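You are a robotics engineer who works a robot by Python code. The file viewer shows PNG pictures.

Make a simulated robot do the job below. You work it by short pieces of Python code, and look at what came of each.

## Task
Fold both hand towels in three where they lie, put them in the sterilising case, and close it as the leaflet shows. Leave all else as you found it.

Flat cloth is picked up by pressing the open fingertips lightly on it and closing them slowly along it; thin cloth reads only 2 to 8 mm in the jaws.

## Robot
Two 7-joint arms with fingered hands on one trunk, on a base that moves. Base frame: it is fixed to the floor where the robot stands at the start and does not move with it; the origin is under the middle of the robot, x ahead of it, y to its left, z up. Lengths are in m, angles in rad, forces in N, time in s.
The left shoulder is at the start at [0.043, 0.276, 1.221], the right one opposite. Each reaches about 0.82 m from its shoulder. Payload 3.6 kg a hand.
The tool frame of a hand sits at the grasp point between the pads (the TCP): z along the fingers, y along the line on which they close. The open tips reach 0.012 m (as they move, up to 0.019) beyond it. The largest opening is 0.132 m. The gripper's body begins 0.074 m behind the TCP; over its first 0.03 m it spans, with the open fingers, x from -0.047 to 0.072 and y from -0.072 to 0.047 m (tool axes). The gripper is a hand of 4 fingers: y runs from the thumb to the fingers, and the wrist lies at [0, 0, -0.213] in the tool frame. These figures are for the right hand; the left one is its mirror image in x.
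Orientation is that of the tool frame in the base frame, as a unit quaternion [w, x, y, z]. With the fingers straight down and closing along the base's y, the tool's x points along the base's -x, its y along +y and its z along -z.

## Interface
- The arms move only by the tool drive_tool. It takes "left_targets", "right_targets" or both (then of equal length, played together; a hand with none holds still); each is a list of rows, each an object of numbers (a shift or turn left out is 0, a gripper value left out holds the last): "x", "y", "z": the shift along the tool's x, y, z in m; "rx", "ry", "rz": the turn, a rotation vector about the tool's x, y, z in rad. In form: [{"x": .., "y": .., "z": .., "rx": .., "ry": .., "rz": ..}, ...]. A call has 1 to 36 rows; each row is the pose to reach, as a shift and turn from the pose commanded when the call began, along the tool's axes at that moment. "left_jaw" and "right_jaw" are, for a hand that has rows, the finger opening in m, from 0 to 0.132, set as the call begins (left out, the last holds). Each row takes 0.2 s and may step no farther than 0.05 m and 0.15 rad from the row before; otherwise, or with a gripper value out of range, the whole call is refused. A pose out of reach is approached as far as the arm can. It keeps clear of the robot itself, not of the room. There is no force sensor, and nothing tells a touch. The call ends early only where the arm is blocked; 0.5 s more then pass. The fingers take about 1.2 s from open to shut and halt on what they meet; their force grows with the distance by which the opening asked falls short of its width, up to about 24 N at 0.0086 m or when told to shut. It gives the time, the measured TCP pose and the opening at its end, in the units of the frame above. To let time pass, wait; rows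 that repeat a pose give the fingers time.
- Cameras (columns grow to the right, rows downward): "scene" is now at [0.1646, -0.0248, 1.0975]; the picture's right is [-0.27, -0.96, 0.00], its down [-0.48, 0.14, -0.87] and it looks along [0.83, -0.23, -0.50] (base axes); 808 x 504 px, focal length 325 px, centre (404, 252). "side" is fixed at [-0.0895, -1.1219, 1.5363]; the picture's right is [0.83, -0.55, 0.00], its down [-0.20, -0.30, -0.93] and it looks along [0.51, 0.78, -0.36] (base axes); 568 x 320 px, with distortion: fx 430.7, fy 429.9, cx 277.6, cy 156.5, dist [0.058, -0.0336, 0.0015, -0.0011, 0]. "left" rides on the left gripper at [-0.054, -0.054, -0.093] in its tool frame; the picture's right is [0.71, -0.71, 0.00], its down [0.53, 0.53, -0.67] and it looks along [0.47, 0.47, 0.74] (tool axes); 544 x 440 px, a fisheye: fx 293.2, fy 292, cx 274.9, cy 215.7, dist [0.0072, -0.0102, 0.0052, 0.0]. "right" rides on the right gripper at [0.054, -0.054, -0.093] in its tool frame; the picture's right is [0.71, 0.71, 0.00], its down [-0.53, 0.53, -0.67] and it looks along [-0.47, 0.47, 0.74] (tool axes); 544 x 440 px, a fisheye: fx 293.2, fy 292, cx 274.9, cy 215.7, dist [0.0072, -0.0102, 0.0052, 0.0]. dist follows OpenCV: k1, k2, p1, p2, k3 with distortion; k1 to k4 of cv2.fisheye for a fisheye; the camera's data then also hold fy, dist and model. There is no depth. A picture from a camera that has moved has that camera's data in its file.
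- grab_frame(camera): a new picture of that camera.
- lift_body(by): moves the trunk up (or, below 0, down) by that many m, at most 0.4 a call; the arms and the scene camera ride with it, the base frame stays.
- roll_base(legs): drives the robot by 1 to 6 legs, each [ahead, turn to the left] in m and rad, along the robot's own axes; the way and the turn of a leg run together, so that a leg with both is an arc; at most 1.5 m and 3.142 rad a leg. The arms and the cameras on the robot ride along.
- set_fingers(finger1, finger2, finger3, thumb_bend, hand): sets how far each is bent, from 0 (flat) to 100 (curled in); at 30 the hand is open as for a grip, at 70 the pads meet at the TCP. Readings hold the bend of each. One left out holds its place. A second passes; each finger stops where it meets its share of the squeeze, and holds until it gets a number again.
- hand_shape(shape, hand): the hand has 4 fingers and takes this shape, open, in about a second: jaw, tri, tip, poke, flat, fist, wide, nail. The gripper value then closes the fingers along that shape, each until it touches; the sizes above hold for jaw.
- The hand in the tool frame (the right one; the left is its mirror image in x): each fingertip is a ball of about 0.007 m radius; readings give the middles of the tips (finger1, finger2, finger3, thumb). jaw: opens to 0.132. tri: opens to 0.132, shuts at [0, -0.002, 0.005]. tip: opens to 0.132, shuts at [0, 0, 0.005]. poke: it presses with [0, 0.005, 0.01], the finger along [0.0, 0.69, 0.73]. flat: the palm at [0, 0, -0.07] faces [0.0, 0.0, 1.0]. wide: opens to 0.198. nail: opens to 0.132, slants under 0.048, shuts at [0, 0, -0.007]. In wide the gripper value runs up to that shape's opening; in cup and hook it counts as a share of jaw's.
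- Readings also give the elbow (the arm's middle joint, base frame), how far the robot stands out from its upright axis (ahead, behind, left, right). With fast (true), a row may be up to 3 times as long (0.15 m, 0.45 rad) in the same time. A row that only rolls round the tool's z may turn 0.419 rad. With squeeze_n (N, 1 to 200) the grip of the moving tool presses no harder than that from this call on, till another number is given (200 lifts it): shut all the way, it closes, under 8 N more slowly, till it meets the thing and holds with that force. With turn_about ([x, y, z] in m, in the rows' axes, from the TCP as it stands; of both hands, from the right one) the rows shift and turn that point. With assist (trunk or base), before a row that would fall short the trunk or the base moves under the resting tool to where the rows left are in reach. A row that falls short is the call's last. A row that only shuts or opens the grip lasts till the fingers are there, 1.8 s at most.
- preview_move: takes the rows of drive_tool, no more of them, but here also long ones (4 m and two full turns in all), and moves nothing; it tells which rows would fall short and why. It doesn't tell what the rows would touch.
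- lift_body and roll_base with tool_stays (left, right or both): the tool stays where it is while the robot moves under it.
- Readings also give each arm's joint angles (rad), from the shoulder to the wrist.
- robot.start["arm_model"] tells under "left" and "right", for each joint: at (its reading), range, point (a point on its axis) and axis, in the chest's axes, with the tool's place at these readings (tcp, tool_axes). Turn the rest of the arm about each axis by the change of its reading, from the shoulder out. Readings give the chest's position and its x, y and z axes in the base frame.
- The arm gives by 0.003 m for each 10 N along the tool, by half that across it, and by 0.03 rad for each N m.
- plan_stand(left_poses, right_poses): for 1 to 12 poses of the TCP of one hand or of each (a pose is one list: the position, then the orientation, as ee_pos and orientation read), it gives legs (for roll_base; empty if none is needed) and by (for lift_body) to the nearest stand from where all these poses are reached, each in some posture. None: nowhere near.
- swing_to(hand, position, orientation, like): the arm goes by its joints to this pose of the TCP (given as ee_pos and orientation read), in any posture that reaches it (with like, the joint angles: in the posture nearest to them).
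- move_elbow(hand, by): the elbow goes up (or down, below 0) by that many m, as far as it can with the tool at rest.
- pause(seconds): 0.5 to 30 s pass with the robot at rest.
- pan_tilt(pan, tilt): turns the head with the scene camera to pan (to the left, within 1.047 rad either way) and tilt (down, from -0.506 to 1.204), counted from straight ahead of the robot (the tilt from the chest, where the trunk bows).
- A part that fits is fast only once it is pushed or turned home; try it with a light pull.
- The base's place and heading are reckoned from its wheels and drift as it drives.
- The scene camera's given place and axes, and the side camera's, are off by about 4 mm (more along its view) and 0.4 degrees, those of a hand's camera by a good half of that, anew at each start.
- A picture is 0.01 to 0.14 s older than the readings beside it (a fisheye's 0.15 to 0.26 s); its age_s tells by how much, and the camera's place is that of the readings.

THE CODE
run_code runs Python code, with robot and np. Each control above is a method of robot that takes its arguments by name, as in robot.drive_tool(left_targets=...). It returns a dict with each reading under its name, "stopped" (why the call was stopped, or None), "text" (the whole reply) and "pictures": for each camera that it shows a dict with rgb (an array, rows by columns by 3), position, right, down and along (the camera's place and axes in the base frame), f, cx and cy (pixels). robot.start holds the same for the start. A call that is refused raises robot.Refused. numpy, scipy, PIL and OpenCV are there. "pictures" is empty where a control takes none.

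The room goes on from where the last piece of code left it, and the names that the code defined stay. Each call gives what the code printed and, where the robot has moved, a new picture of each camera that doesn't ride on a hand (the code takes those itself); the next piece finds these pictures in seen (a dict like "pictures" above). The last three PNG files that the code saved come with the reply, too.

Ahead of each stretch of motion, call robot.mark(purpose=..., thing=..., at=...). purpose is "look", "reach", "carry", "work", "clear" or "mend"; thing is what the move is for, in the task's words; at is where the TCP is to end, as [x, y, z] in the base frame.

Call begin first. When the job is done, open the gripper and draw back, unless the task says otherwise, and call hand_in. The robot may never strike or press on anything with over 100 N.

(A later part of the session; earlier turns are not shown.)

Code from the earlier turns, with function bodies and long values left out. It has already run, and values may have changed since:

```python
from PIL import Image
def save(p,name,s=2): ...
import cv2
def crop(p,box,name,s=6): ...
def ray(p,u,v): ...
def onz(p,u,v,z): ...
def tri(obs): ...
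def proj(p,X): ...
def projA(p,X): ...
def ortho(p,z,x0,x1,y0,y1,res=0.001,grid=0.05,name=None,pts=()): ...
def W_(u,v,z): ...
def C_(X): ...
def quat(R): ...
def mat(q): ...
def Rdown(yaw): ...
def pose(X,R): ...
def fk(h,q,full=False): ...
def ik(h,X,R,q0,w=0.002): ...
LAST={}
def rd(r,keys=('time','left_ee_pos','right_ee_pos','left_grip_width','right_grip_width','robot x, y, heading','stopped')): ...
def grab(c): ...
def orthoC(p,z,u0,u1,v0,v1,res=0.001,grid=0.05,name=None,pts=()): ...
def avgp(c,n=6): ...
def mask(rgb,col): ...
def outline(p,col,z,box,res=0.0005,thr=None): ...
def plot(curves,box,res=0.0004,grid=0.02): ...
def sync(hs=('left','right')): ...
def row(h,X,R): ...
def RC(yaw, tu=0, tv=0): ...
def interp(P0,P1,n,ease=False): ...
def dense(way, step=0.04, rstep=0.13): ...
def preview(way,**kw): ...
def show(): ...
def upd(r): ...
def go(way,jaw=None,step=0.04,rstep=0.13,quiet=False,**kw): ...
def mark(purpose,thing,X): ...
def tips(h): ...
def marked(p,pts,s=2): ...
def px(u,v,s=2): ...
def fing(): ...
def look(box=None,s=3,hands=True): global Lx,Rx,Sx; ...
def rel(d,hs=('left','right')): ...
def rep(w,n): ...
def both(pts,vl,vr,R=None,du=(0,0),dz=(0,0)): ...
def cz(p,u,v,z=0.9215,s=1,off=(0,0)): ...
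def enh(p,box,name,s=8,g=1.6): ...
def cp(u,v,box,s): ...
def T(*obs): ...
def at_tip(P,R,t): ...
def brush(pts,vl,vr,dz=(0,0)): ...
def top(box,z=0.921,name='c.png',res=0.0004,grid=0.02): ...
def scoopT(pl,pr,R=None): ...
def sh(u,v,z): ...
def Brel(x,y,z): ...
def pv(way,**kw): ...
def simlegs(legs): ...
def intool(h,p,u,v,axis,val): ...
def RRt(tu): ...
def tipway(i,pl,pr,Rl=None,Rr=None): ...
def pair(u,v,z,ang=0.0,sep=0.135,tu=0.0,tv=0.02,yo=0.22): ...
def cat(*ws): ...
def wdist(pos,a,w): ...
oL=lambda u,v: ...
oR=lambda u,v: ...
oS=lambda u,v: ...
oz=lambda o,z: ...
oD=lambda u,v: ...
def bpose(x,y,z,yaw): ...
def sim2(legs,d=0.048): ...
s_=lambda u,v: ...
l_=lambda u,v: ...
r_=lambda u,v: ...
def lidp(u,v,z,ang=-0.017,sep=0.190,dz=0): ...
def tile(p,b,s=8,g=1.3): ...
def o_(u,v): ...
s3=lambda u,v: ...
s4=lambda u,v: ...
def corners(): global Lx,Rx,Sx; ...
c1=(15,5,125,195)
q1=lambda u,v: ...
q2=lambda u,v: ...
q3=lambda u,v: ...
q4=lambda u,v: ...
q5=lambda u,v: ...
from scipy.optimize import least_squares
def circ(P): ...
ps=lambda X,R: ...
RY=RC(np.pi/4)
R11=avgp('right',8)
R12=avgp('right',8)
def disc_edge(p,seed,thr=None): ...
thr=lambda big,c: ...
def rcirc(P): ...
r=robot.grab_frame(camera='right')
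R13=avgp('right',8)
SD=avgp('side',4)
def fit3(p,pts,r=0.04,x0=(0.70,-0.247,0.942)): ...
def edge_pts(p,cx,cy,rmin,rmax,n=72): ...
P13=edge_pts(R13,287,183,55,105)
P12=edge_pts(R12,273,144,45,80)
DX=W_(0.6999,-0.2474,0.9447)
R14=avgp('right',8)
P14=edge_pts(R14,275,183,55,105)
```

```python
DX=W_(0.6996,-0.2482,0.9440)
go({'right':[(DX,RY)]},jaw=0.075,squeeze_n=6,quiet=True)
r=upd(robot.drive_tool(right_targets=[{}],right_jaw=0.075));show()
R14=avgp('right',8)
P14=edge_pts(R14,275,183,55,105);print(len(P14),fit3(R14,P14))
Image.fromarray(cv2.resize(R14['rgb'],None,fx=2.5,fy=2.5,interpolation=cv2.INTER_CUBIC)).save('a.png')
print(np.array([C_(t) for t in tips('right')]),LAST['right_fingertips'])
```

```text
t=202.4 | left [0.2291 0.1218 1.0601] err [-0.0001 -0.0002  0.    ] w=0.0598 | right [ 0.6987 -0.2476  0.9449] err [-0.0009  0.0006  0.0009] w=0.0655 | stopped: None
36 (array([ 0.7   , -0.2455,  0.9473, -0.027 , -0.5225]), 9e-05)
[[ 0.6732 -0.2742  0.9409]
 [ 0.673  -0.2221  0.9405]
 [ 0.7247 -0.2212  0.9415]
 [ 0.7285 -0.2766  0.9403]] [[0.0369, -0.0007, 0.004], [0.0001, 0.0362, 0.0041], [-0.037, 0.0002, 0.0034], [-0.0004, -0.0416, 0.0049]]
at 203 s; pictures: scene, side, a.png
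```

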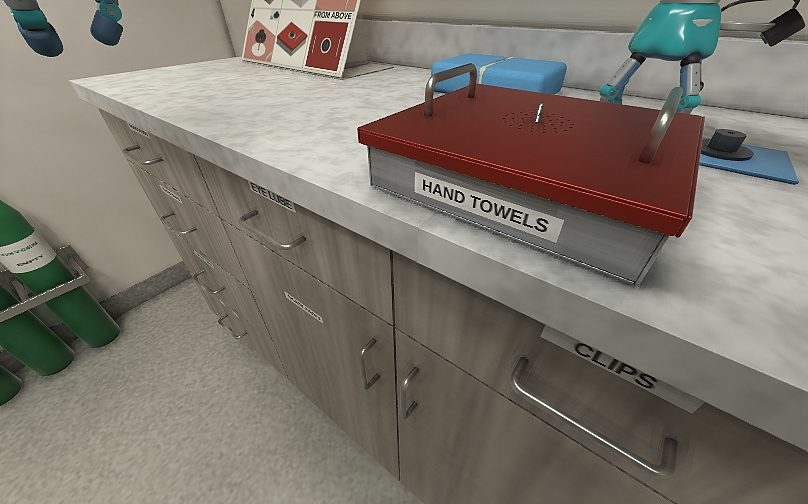

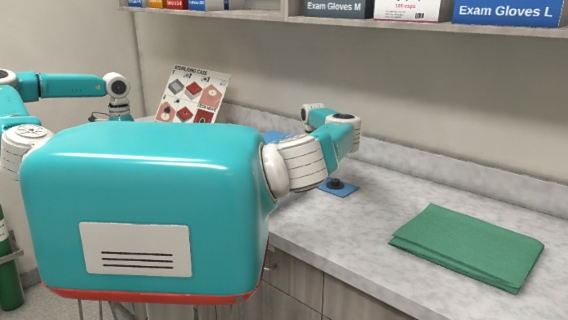

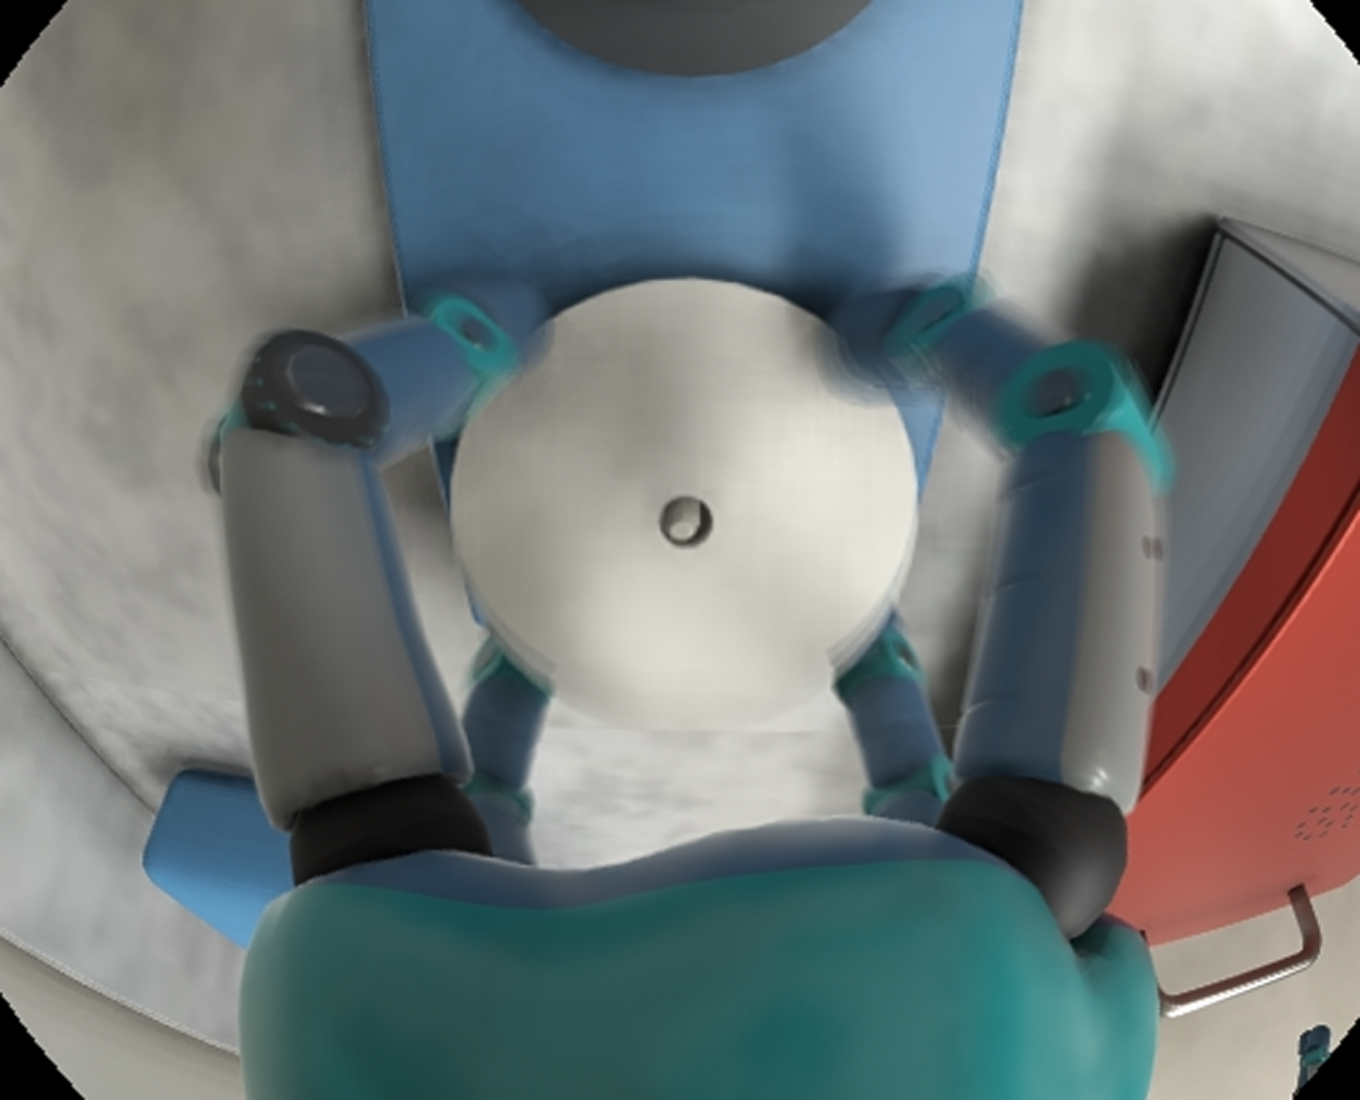

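```python
r=robot.grab_frame(camera='right');print({k:v for k,v in r.items() if k not in ('pictures',)})
R15=avgp('right',4)
P15=edge_pts(R15,274,200,55,110);print(len(P15),fit3(R15,P15))
im=cv2.resize(R15['rgb'],None,fx=2.5,fy=2.5,interpolation=cv2.INTER_CUBIC)
for q in P15: cv2.circle(im,(int(q[0]*2.5+1),int(q[1]*2.5+1)),2,(255,0,0),-1)
Image.fromarray(im).save('a.png')
```

```text
{'stopped': None, 'text': 'taken', 'taken': ''}
58 (array([ 0.6995, -0.2449,  0.944 , -0.0053, -0.2356]), 5e-05)
at 203 s; pictures: a.png
```

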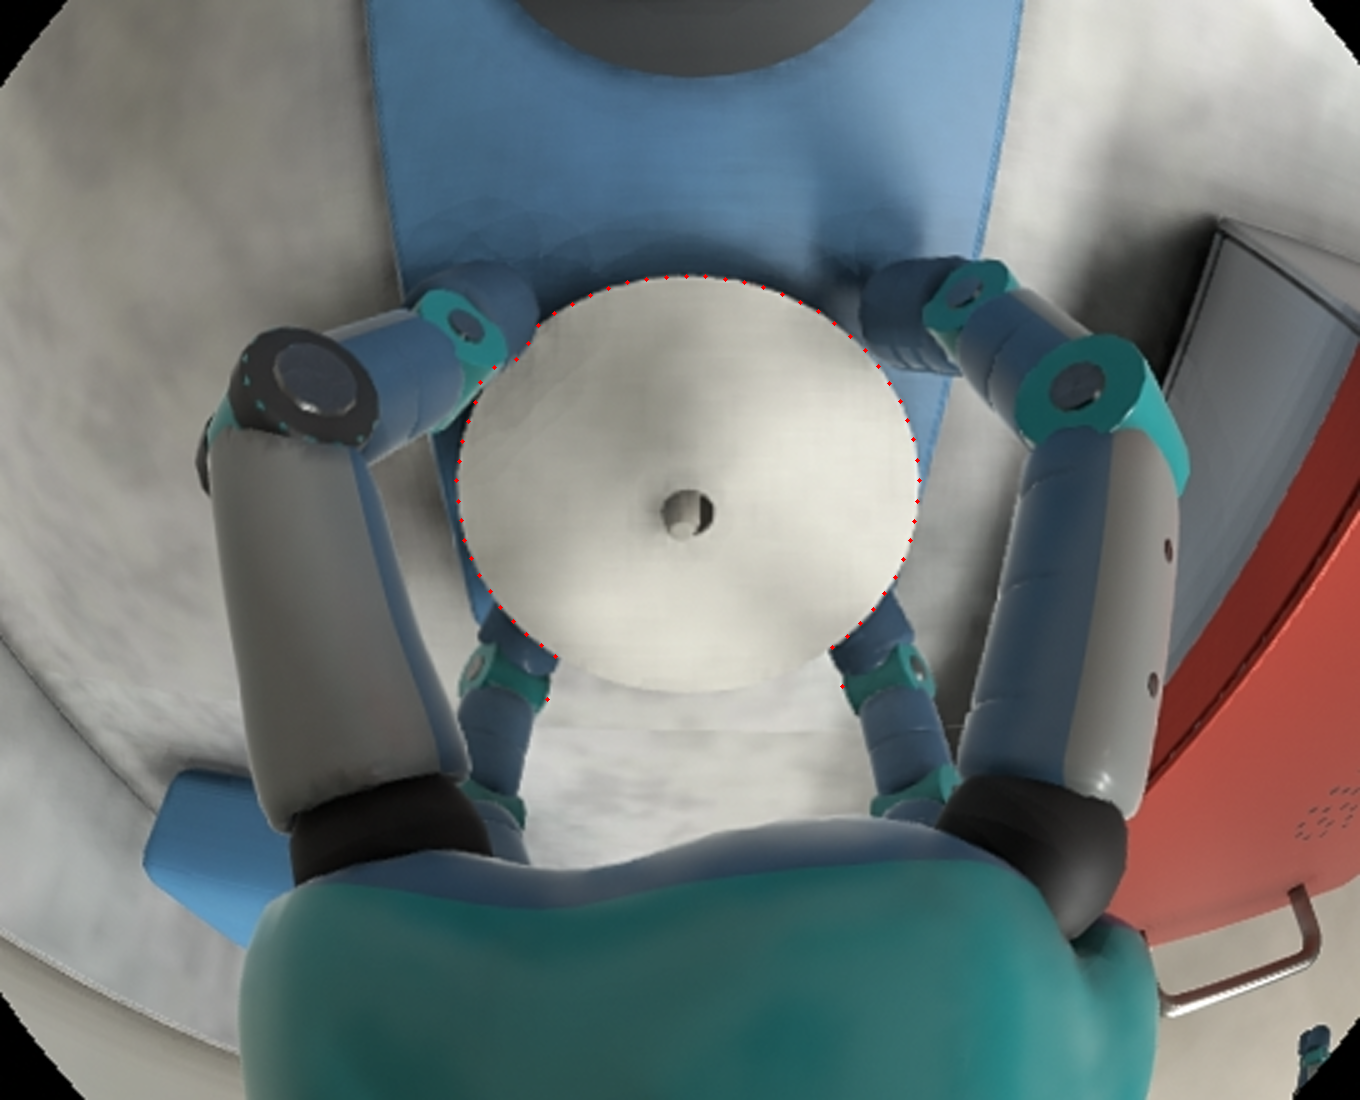

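```python
r=robot.preview_move(right_targets=[{}]);print(r['text'])
print({k:v for k,v in r.items() if k not in ('pictures','text')})
R15=avgp('right',4)
P15=edge_pts(R15,274,200,55,110);print(len(P15),fit3(R15,P15))
Image.fromarray(cv2.resize(R15['rgb'],None,fx=2.5,fy=2.5,interpolation=cv2.INTER_CUBIC)).save('a.png')
```

```text
every row is in reach
right fingertips at the last pose, as now bent (base frame): [[0.717, -0.102, 0.939], [0.702, -0.041, 0.939], [0.761, -0.027, 0.939], [0.777, -0.086, 0.939]]
{'stopped': None, 'every row is in reach': '', 'right fingertips at the last pose, as now bent (base frame)': [[0.717, -0.102, 0.939], [0.702, -0.041, 0.939], [0.761, -0.027, 0.939], [0.777, -0.086, 0.939]]}
58 (array([ 0.6995, -0.2449,  0.944 , -0.0051, -0.2354]), 5e-05)
at 203 s; pictures: scene, side, a.png
```

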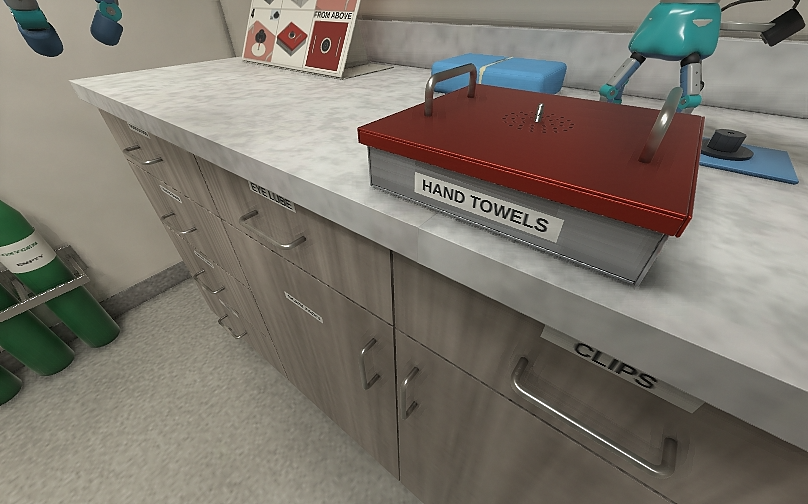

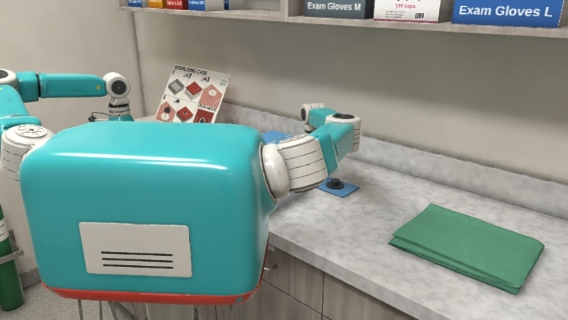

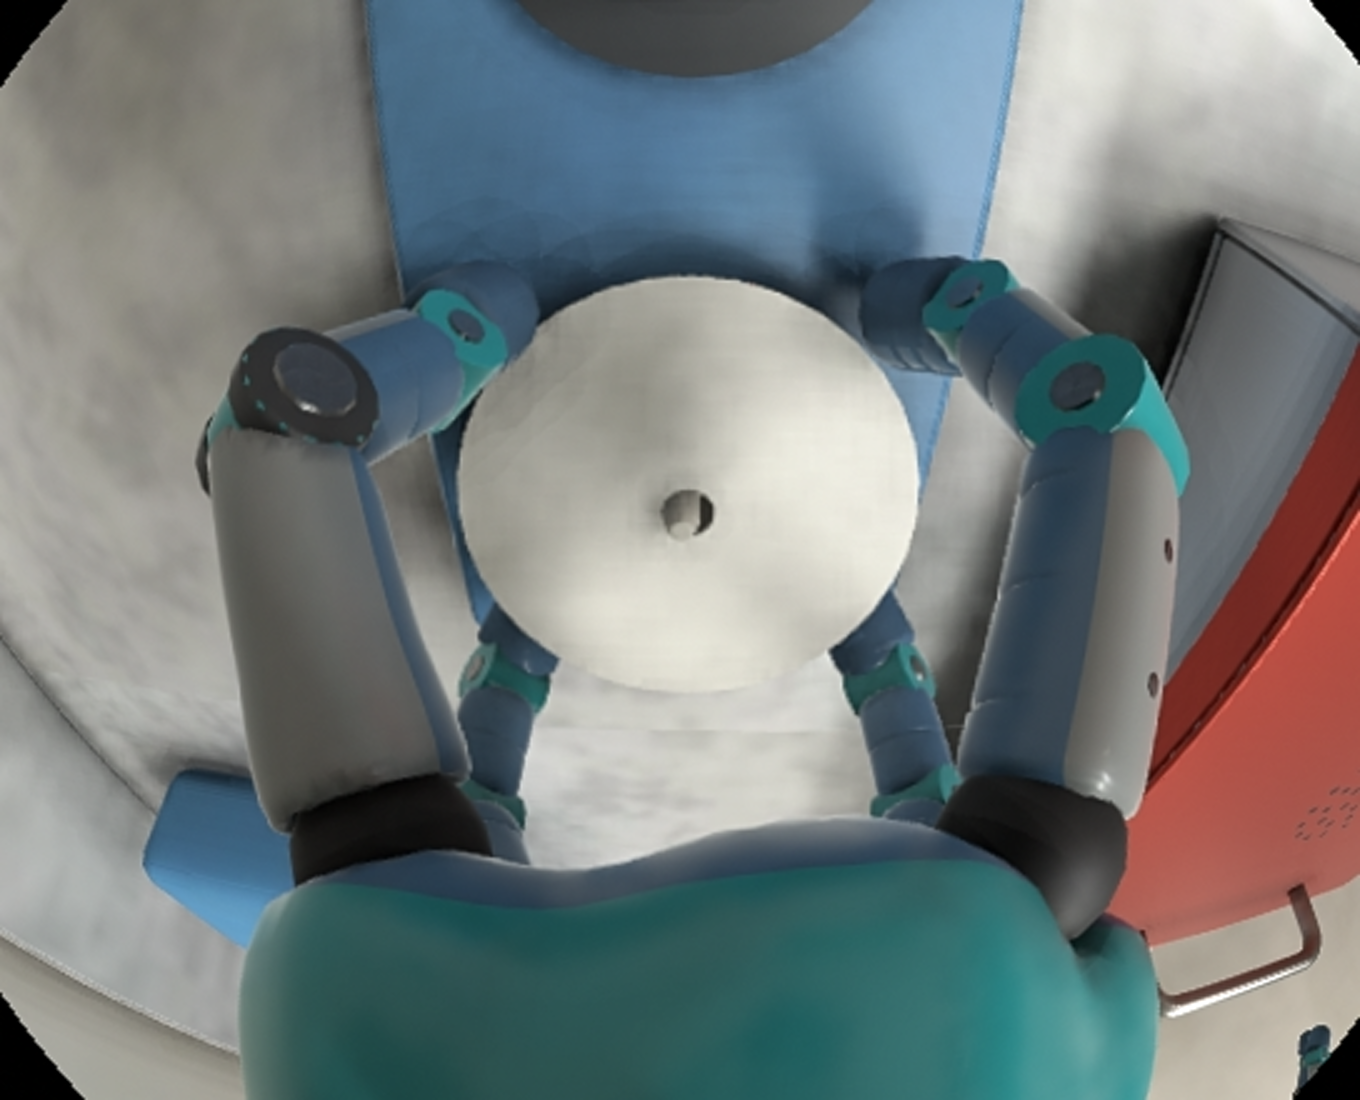

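```python
mark('mend','filter disc',W_(0.7011,-0.2467,0.9372))
r=upd(robot.drive_tool(right_targets=[{}],right_jaw=0.098));show()
DX=W_(0.7011,-0.2467,0.9372)
if LAST['right_grip_width']>0.092:
    go({'right':[(DX,RY),(DX,RY)]})
def rl(n=6,c=(275,190),save='a.png',x0=(0.70,-0.247,0.942)):
    global R15,P15
    R15=avgp('right',n)
    P15=edge_pts(R15,*c,55,115);f=fit3(R15,P15,x0=x0);print(len(P15),f)
    im=cv2.resize(R15['rgb'],None,fx=2.5,fy=2.5,interpolation=cv2.INTER_CUBIC)
    Image.fromarray(im).save(save);return f[0]
rl();print(np.array([C_(t) for t in tips('right')]))
```

```text
t=203.9 | left [0.2292 0.1218 1.0601] err [ 0.     -0.0002  0.    ] w=0.0598 | right [ 0.6989 -0.2478  0.945 ] err [-0.0007  0.0004  0.001 ] w=0.0946 | stopped: None
t=204.5 | left [0.2291 0.122  1.0601] err [-0.0001 -0.0001  0.    ] w=0.0598 | right [ 0.7017 -0.2458  0.9383] err [0.0006 0.0009 0.0011] w=0.0947 | stopped: None
71 (array([ 0.7001, -0.2451,  0.9396, -0.0005,  0.0001]), 7e-05)
[[ 0.663  -0.2852  0.9335]
 [ 0.6623 -0.2062  0.9334]
 [ 0.7408 -0.2059  0.933 ]
 [ 0.7421 -0.2848  0.9335]]
at 204 s; pictures: scene, side, a.png
```

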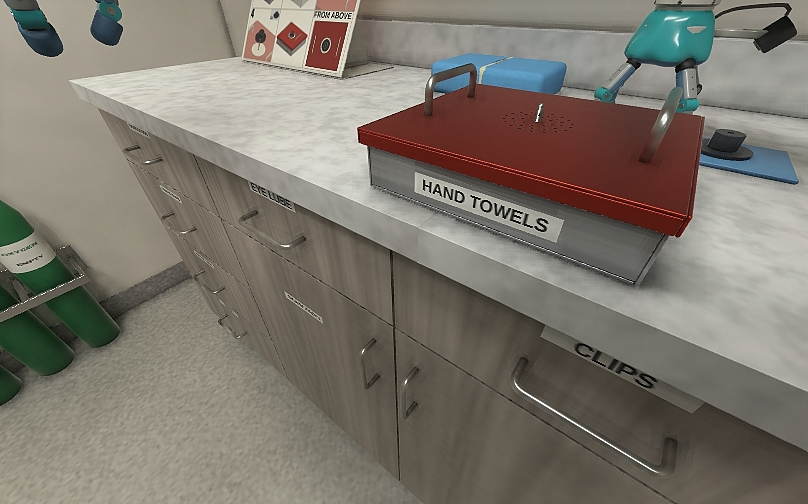

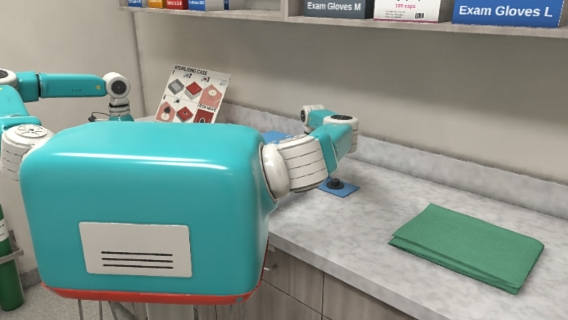

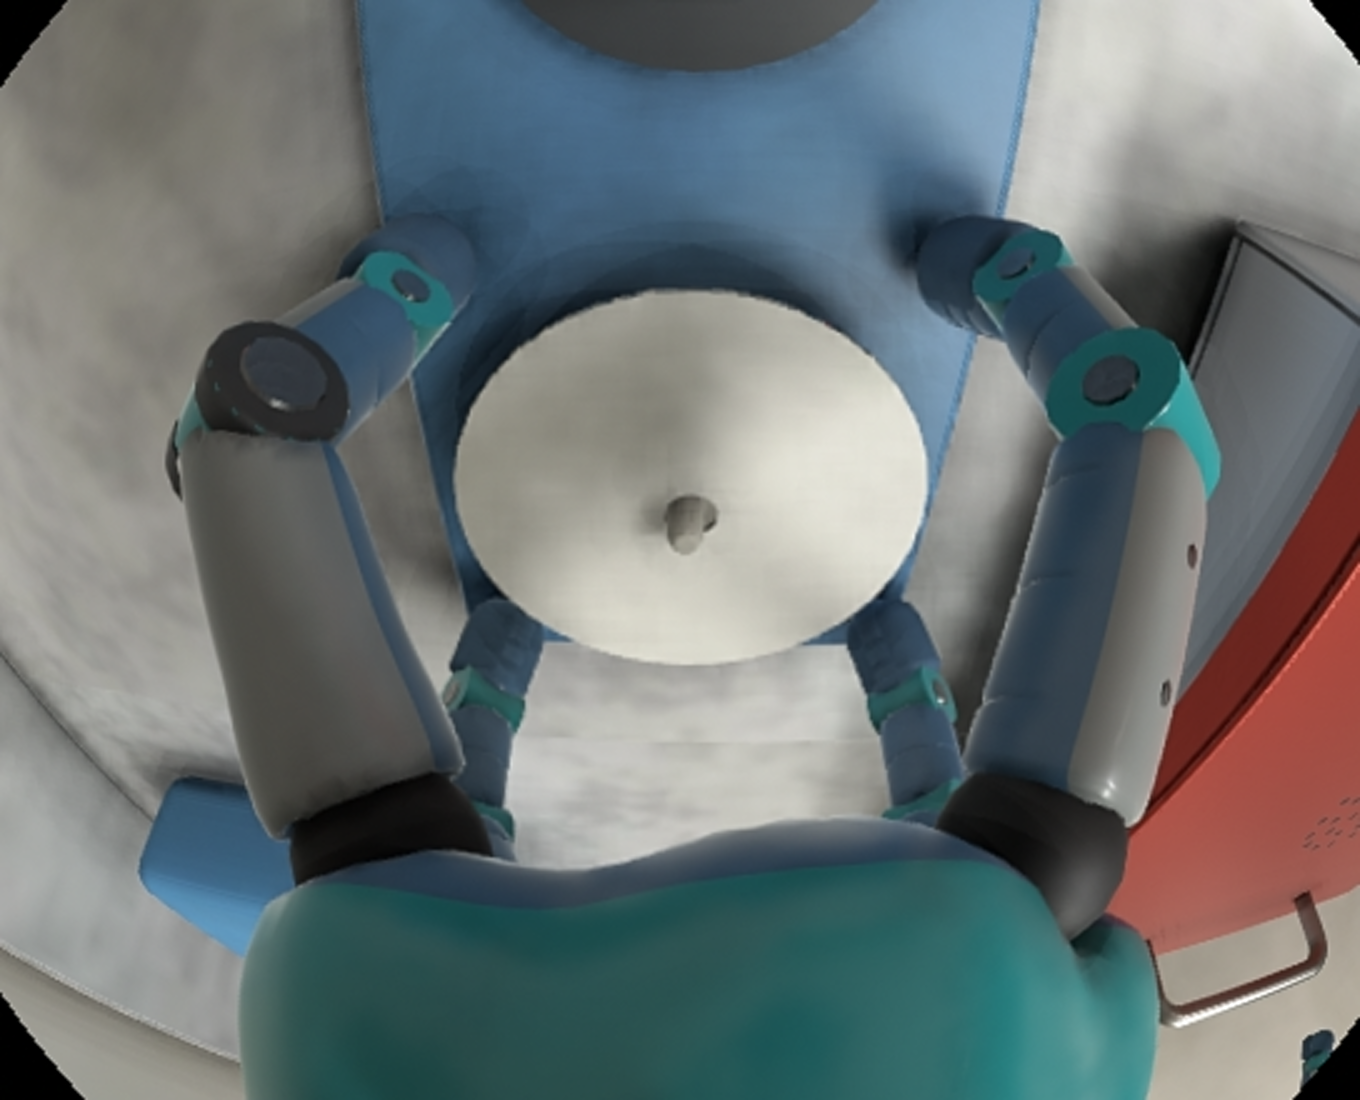

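```python
DX=W_(0.7010,-0.2452,0.9368)
go({'right':[(DX,RY)]},squeeze_n=20,quiet=True)
upd(robot.set_fingers(finger1=47.5,finger2=47.5,finger3=47.5,thumb_bend=47.5,hand='right'));show()
rl();print(np.array([C_(t) for t in tips('right')]),LAST['right_fingertips'],LAST['right_bend'])
```

```text
t=207.0 | left [0.2289 0.1217 1.0597] err [-0.0003 -0.0003 -0.0004] w=0.0598 | right [ 0.7011 -0.2462  0.9383] err [ 0.0001 -0.001   0.0015] w=0.0546 | stopped: None
68 (array([ 0.6995, -0.2461,  0.9404, -0.0035,  0.0011]), 8e-05)
[[ 0.6633 -0.2838  0.9326]
 [ 0.6675 -0.2133  0.9336]
 [ 0.7333 -0.2147  0.9335]
 [ 0.7324 -0.2777  0.934 ]] [[0.0533, 0.0005, 0.0056], [0.0002, 0.047, 0.0047], [-0.0451, -0.0008, 0.0049], [0.0004, -0.0444, 0.0043]] [42.0, 46.0, 47.0, 47.0]
at 207 s; pictures: scene, side, a.png
```

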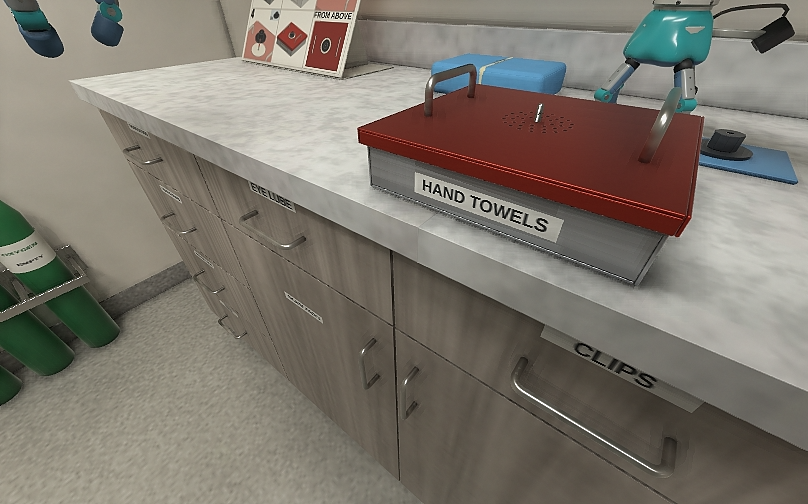

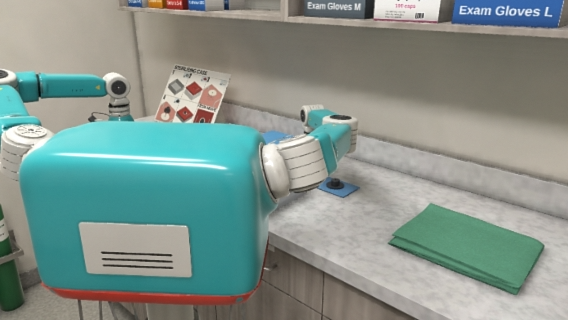

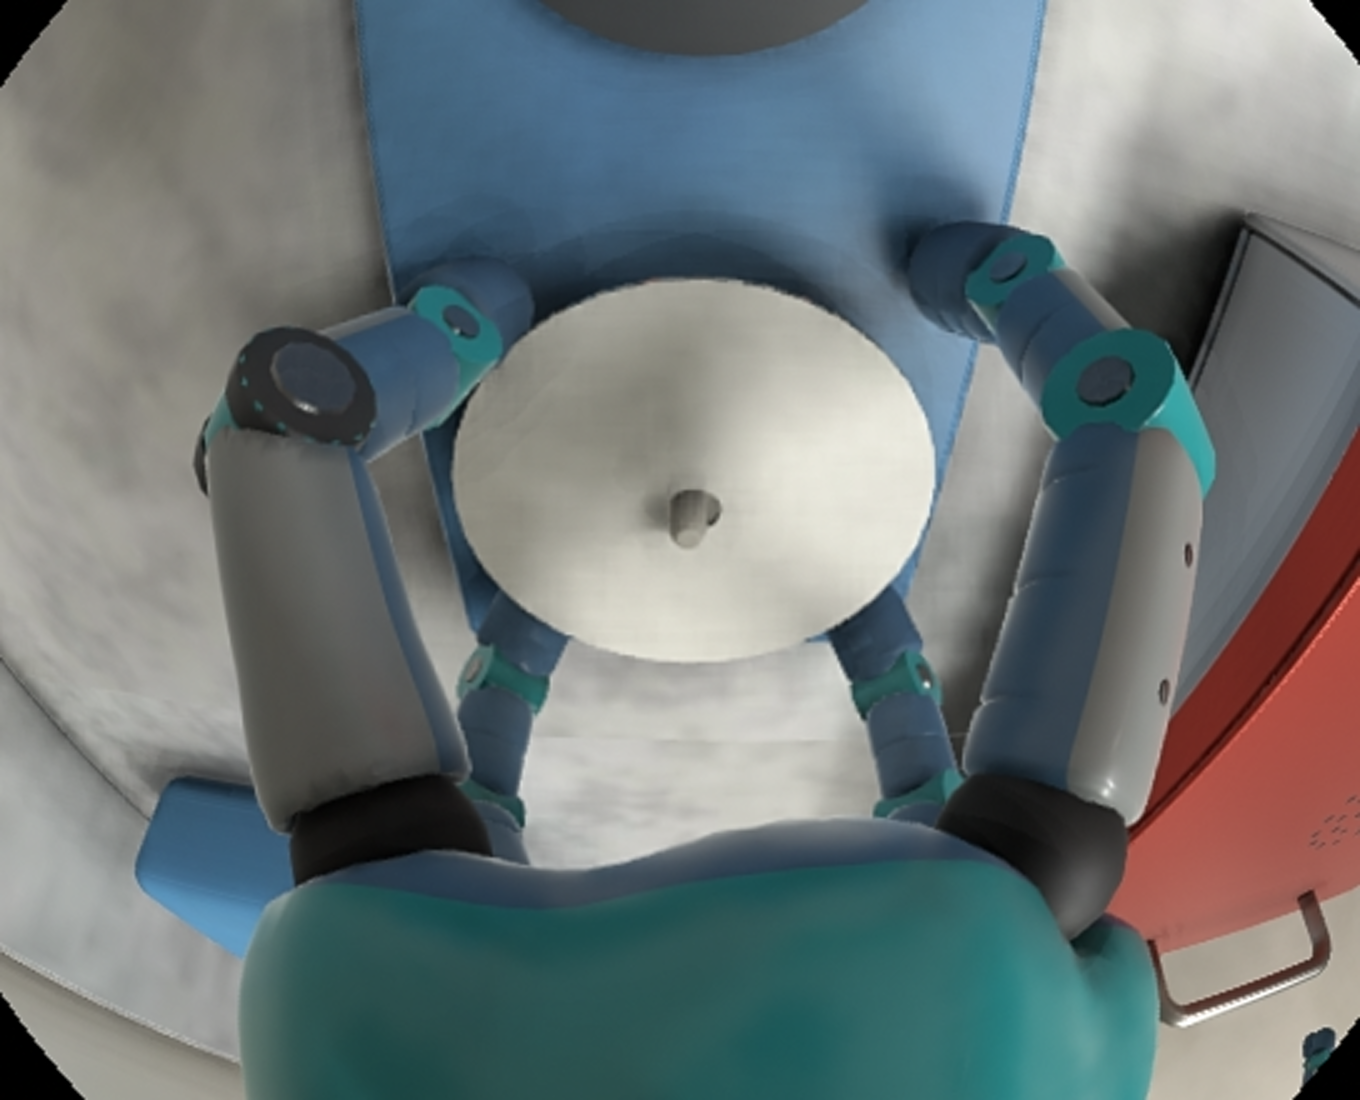

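```python
DX=W_(0.7010,-0.2452,0.9388)
go({'right':[(DX,RY)]*3})
rl();print(np.array([C_(t) for t in tips('right')]),LAST['right_fingertips'],LAST['right_bend'])
```

```text
t=208.1 | left [0.2292 0.1218 1.0602] err [ 0.     -0.0002  0.0001] w=0.0598 | right [ 0.7002 -0.2452  0.9391] err [-0.0008 -0.      0.0003] w=0.0458 | stopped: None
67 (array([ 0.7009, -0.2458,  0.9407,  0.0075, -0.0126]), 0.00012)
[[ 0.671  -0.2744  0.9349]
 [ 0.6724 -0.2184  0.9336]
 [ 0.7311 -0.2148  0.9337]
 [ 0.7314 -0.2768  0.935 ]] [[0.0412, 0.0002, 0.0041], [0.0005, 0.0387, 0.0054], [-0.0434, -0.0005, 0.0055], [0.0004, -0.0444, 0.0043]] [49.0, 50.0, 48.0, 47.0]
at 208 s; pictures: scene, side, a.png
```

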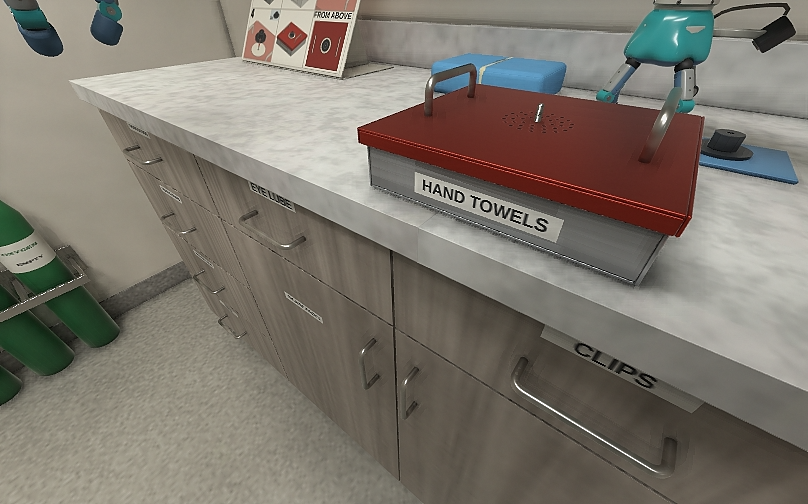

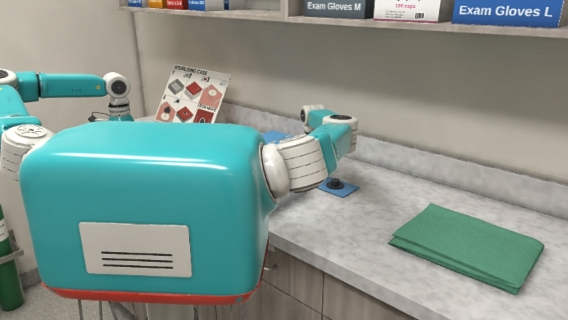

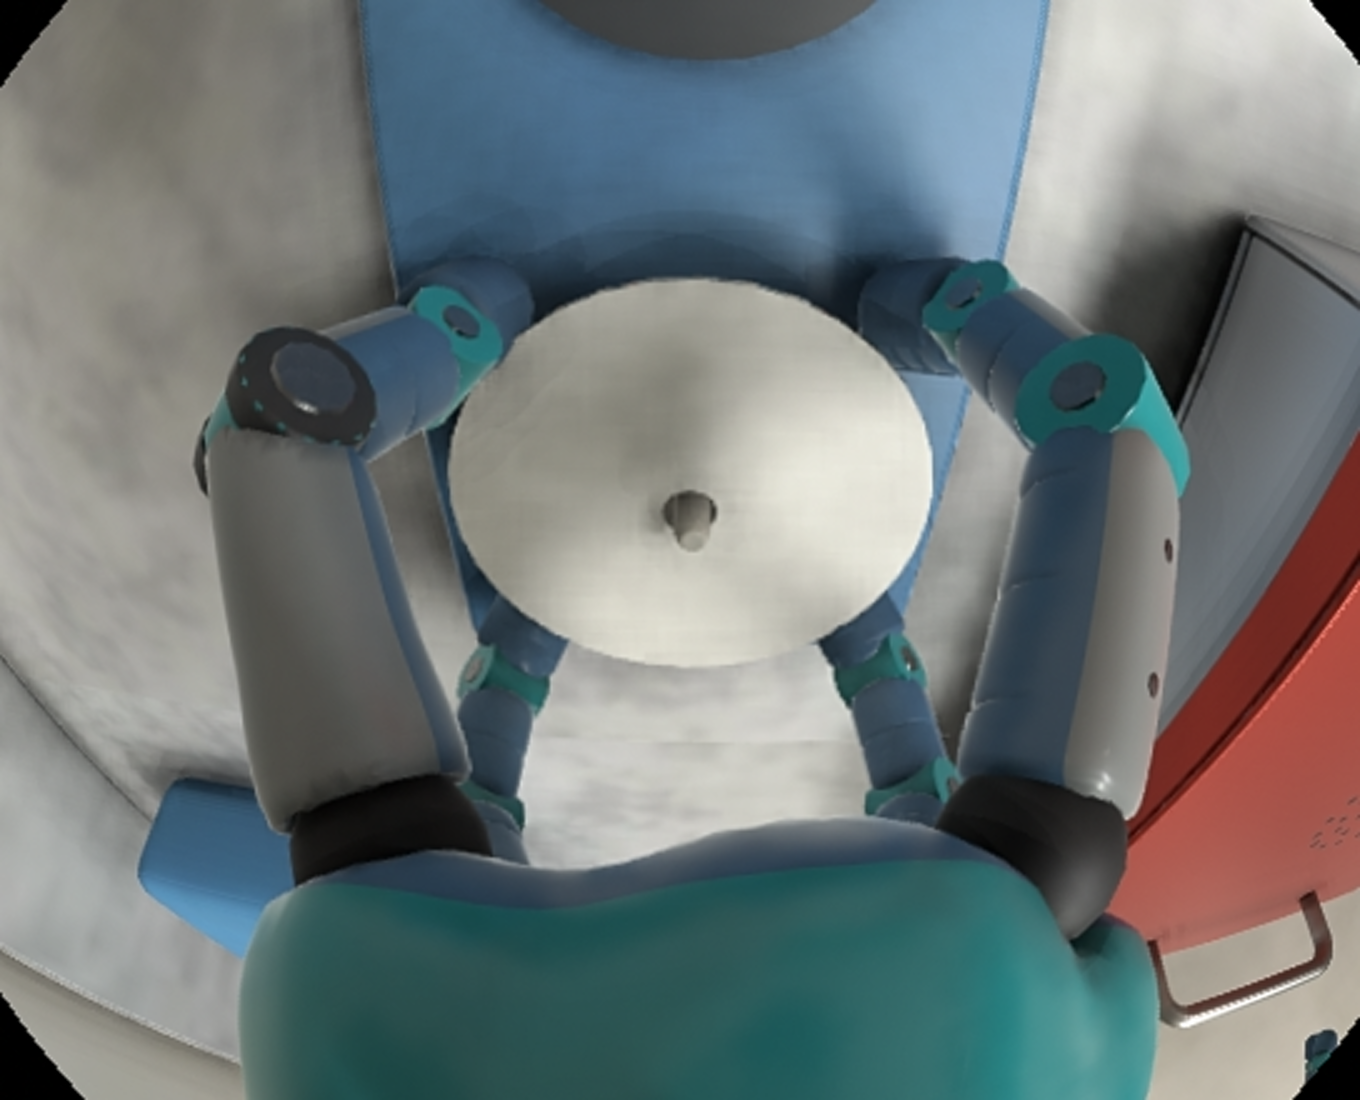

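```python
mark('carry','filter disc',W_(0.492,-0.178,0.995))
go({'right':[(DX+[0,0,z],RY) for z in (0.0,0.002,0.004,0.007,0.007)]})
rl(x0=(0.70,-0.246,0.947));print(np.array([C_(t) for t in tips('right')]),LAST['right_fingertips'],LAST['right_bend'])
```

```text
t=209.2 | left [0.2293 0.1218 1.0602] err [ 0.0001 -0.0002  0.0001] w=0.0598 | right [ 0.7014 -0.246   0.9459] err [ 0.0004 -0.0008  0.0001] w=0.0449 | stopped: None
65 (array([ 0.7008, -0.2466,  0.9487,  0.0311,  0.0052]), 0.0001)
[[ 0.6734 -0.2741  0.9403]
 [ 0.6736 -0.2191  0.9403]
 [ 0.7324 -0.2155  0.9405]
 [ 0.7327 -0.2776  0.9418]] [[0.0397, 0.0001, 0.0055], [0.0005, 0.0387, 0.0054], [-0.0434, -0.0005, 0.0055], [0.0004, -0.0444, 0.0043]] [50.0, 50.0, 47.0, 47.0]
at 209 s; pictures: scene, side, a.png
```

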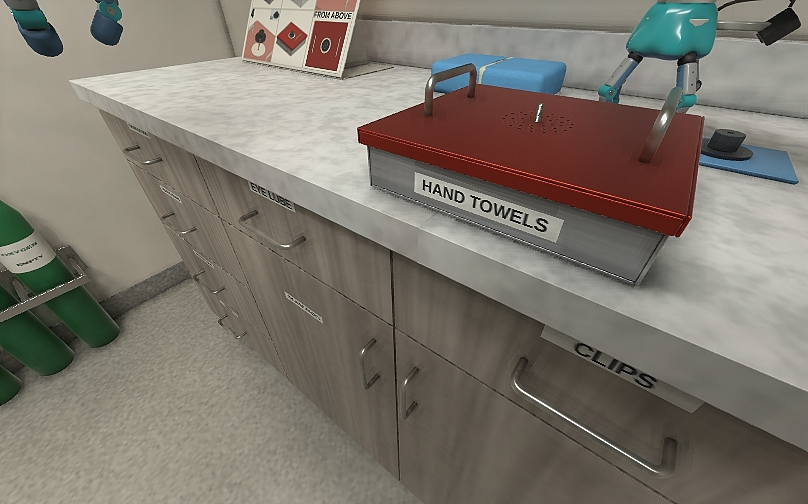

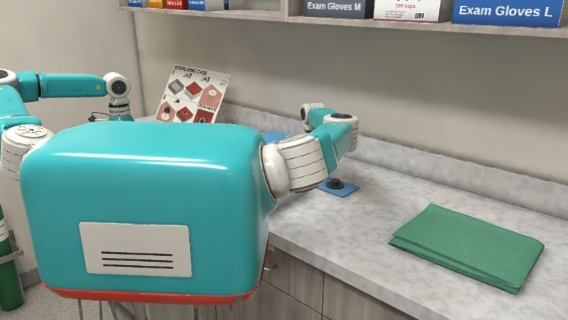

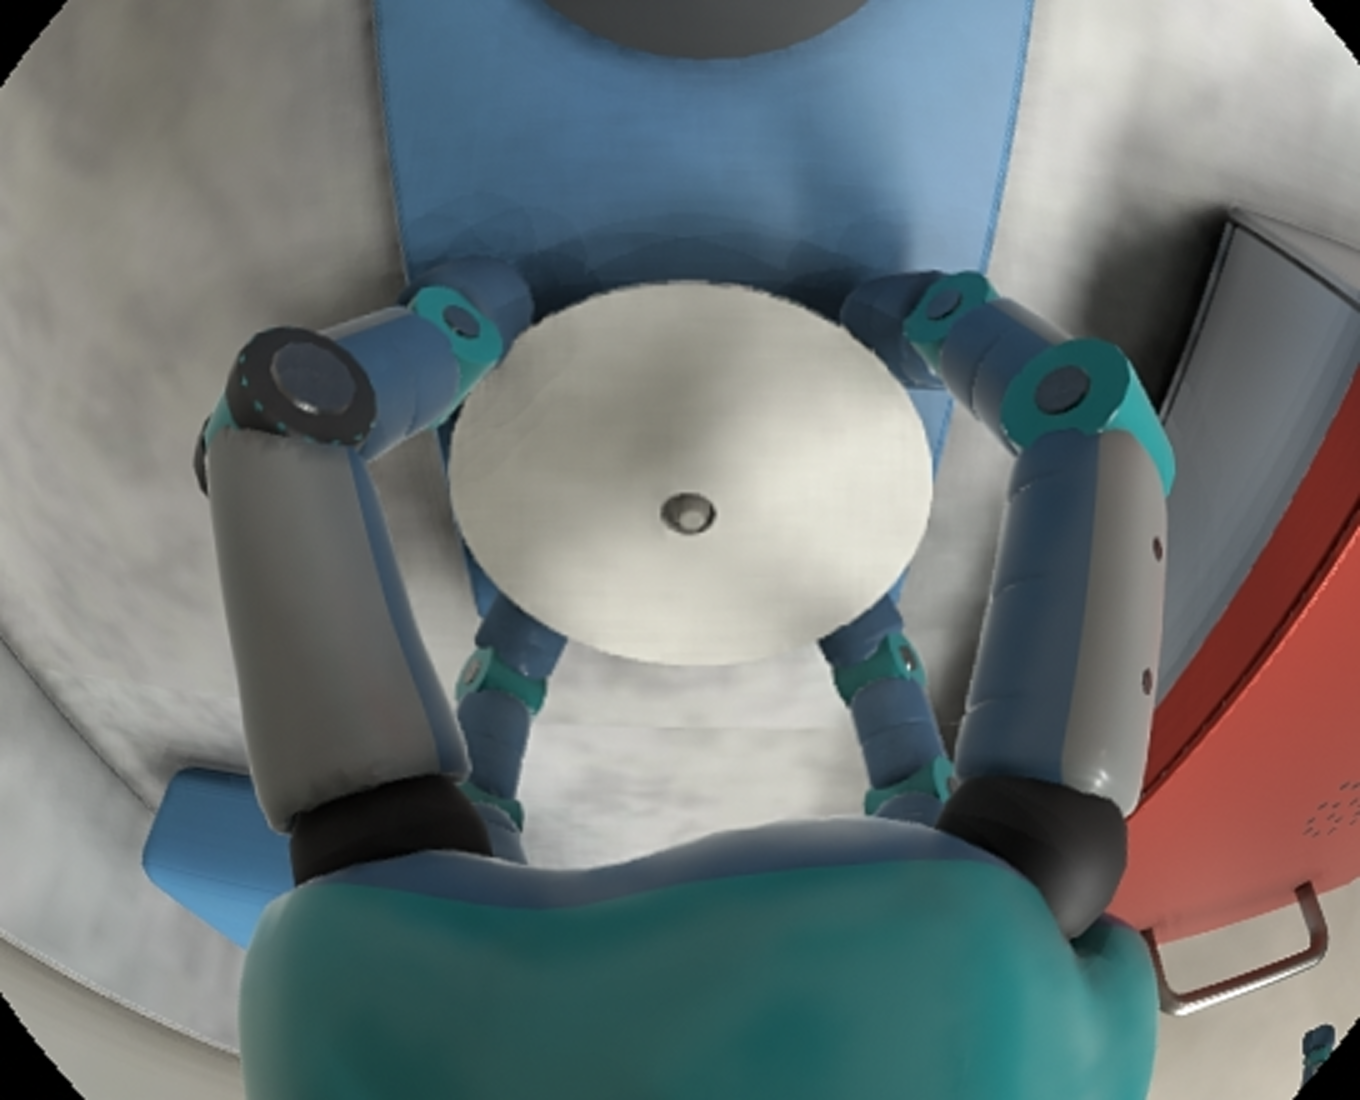

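```python
pts=[(0.701,-0.2452,0.953),(0.701,-0.245,0.968),(0.699,-0.242,0.988),(0.692,-0.235,1.008),(0.675,-0.222,1.022),(0.65,-0.206,1.028),(0.62,-0.193,1.03),(0.59,-0.185,1.03),(0.56,-0.181,1.03),(0.533,-0.179,1.029),(0.512,-0.1785,1.027),(0.499,-0.178,1.023),(0.4935,-0.178,1.018),(0.4925,-0.178,1.014),(0.4925,-0.178,1.014)]
w={'right':[(W_(*p),RY) for p in pts]}
s=pv(w);print(s)
if 'every row' in s:
    go(w)
    dc=rl(x0=(0.492,-0.178,1.017));print(LAST['right_bend'])
    Sx=avgp('scene',6);crop(Sx,(470,40,620,150),'b.png',10)
    Image.fromarray(np.hstack([orthoC(p,0.982,0.41,0.58,-0.29,-0.07,res=0.00025,grid=0.01) for p in (R11,R15)])).save('c.png')
```

```text
every row is in reach
t=212.3 | left [0.2293 0.1217 1.06  ] err [ 0.0001 -0.0003 -0.0001] w=0.0598 | right [ 0.4932 -0.1775  1.0131] err [ 0.0007  0.0005 -0.0009] w=0.0449 | stopped: None
71 (array([ 0.4914, -0.1794,  1.0162,  0.0286,  0.0071]), 0.00011)
[50.0, 50.0, 47.0, 47.0]
at 212 s; pictures: scene, side, a.png, b.png, c.png
```

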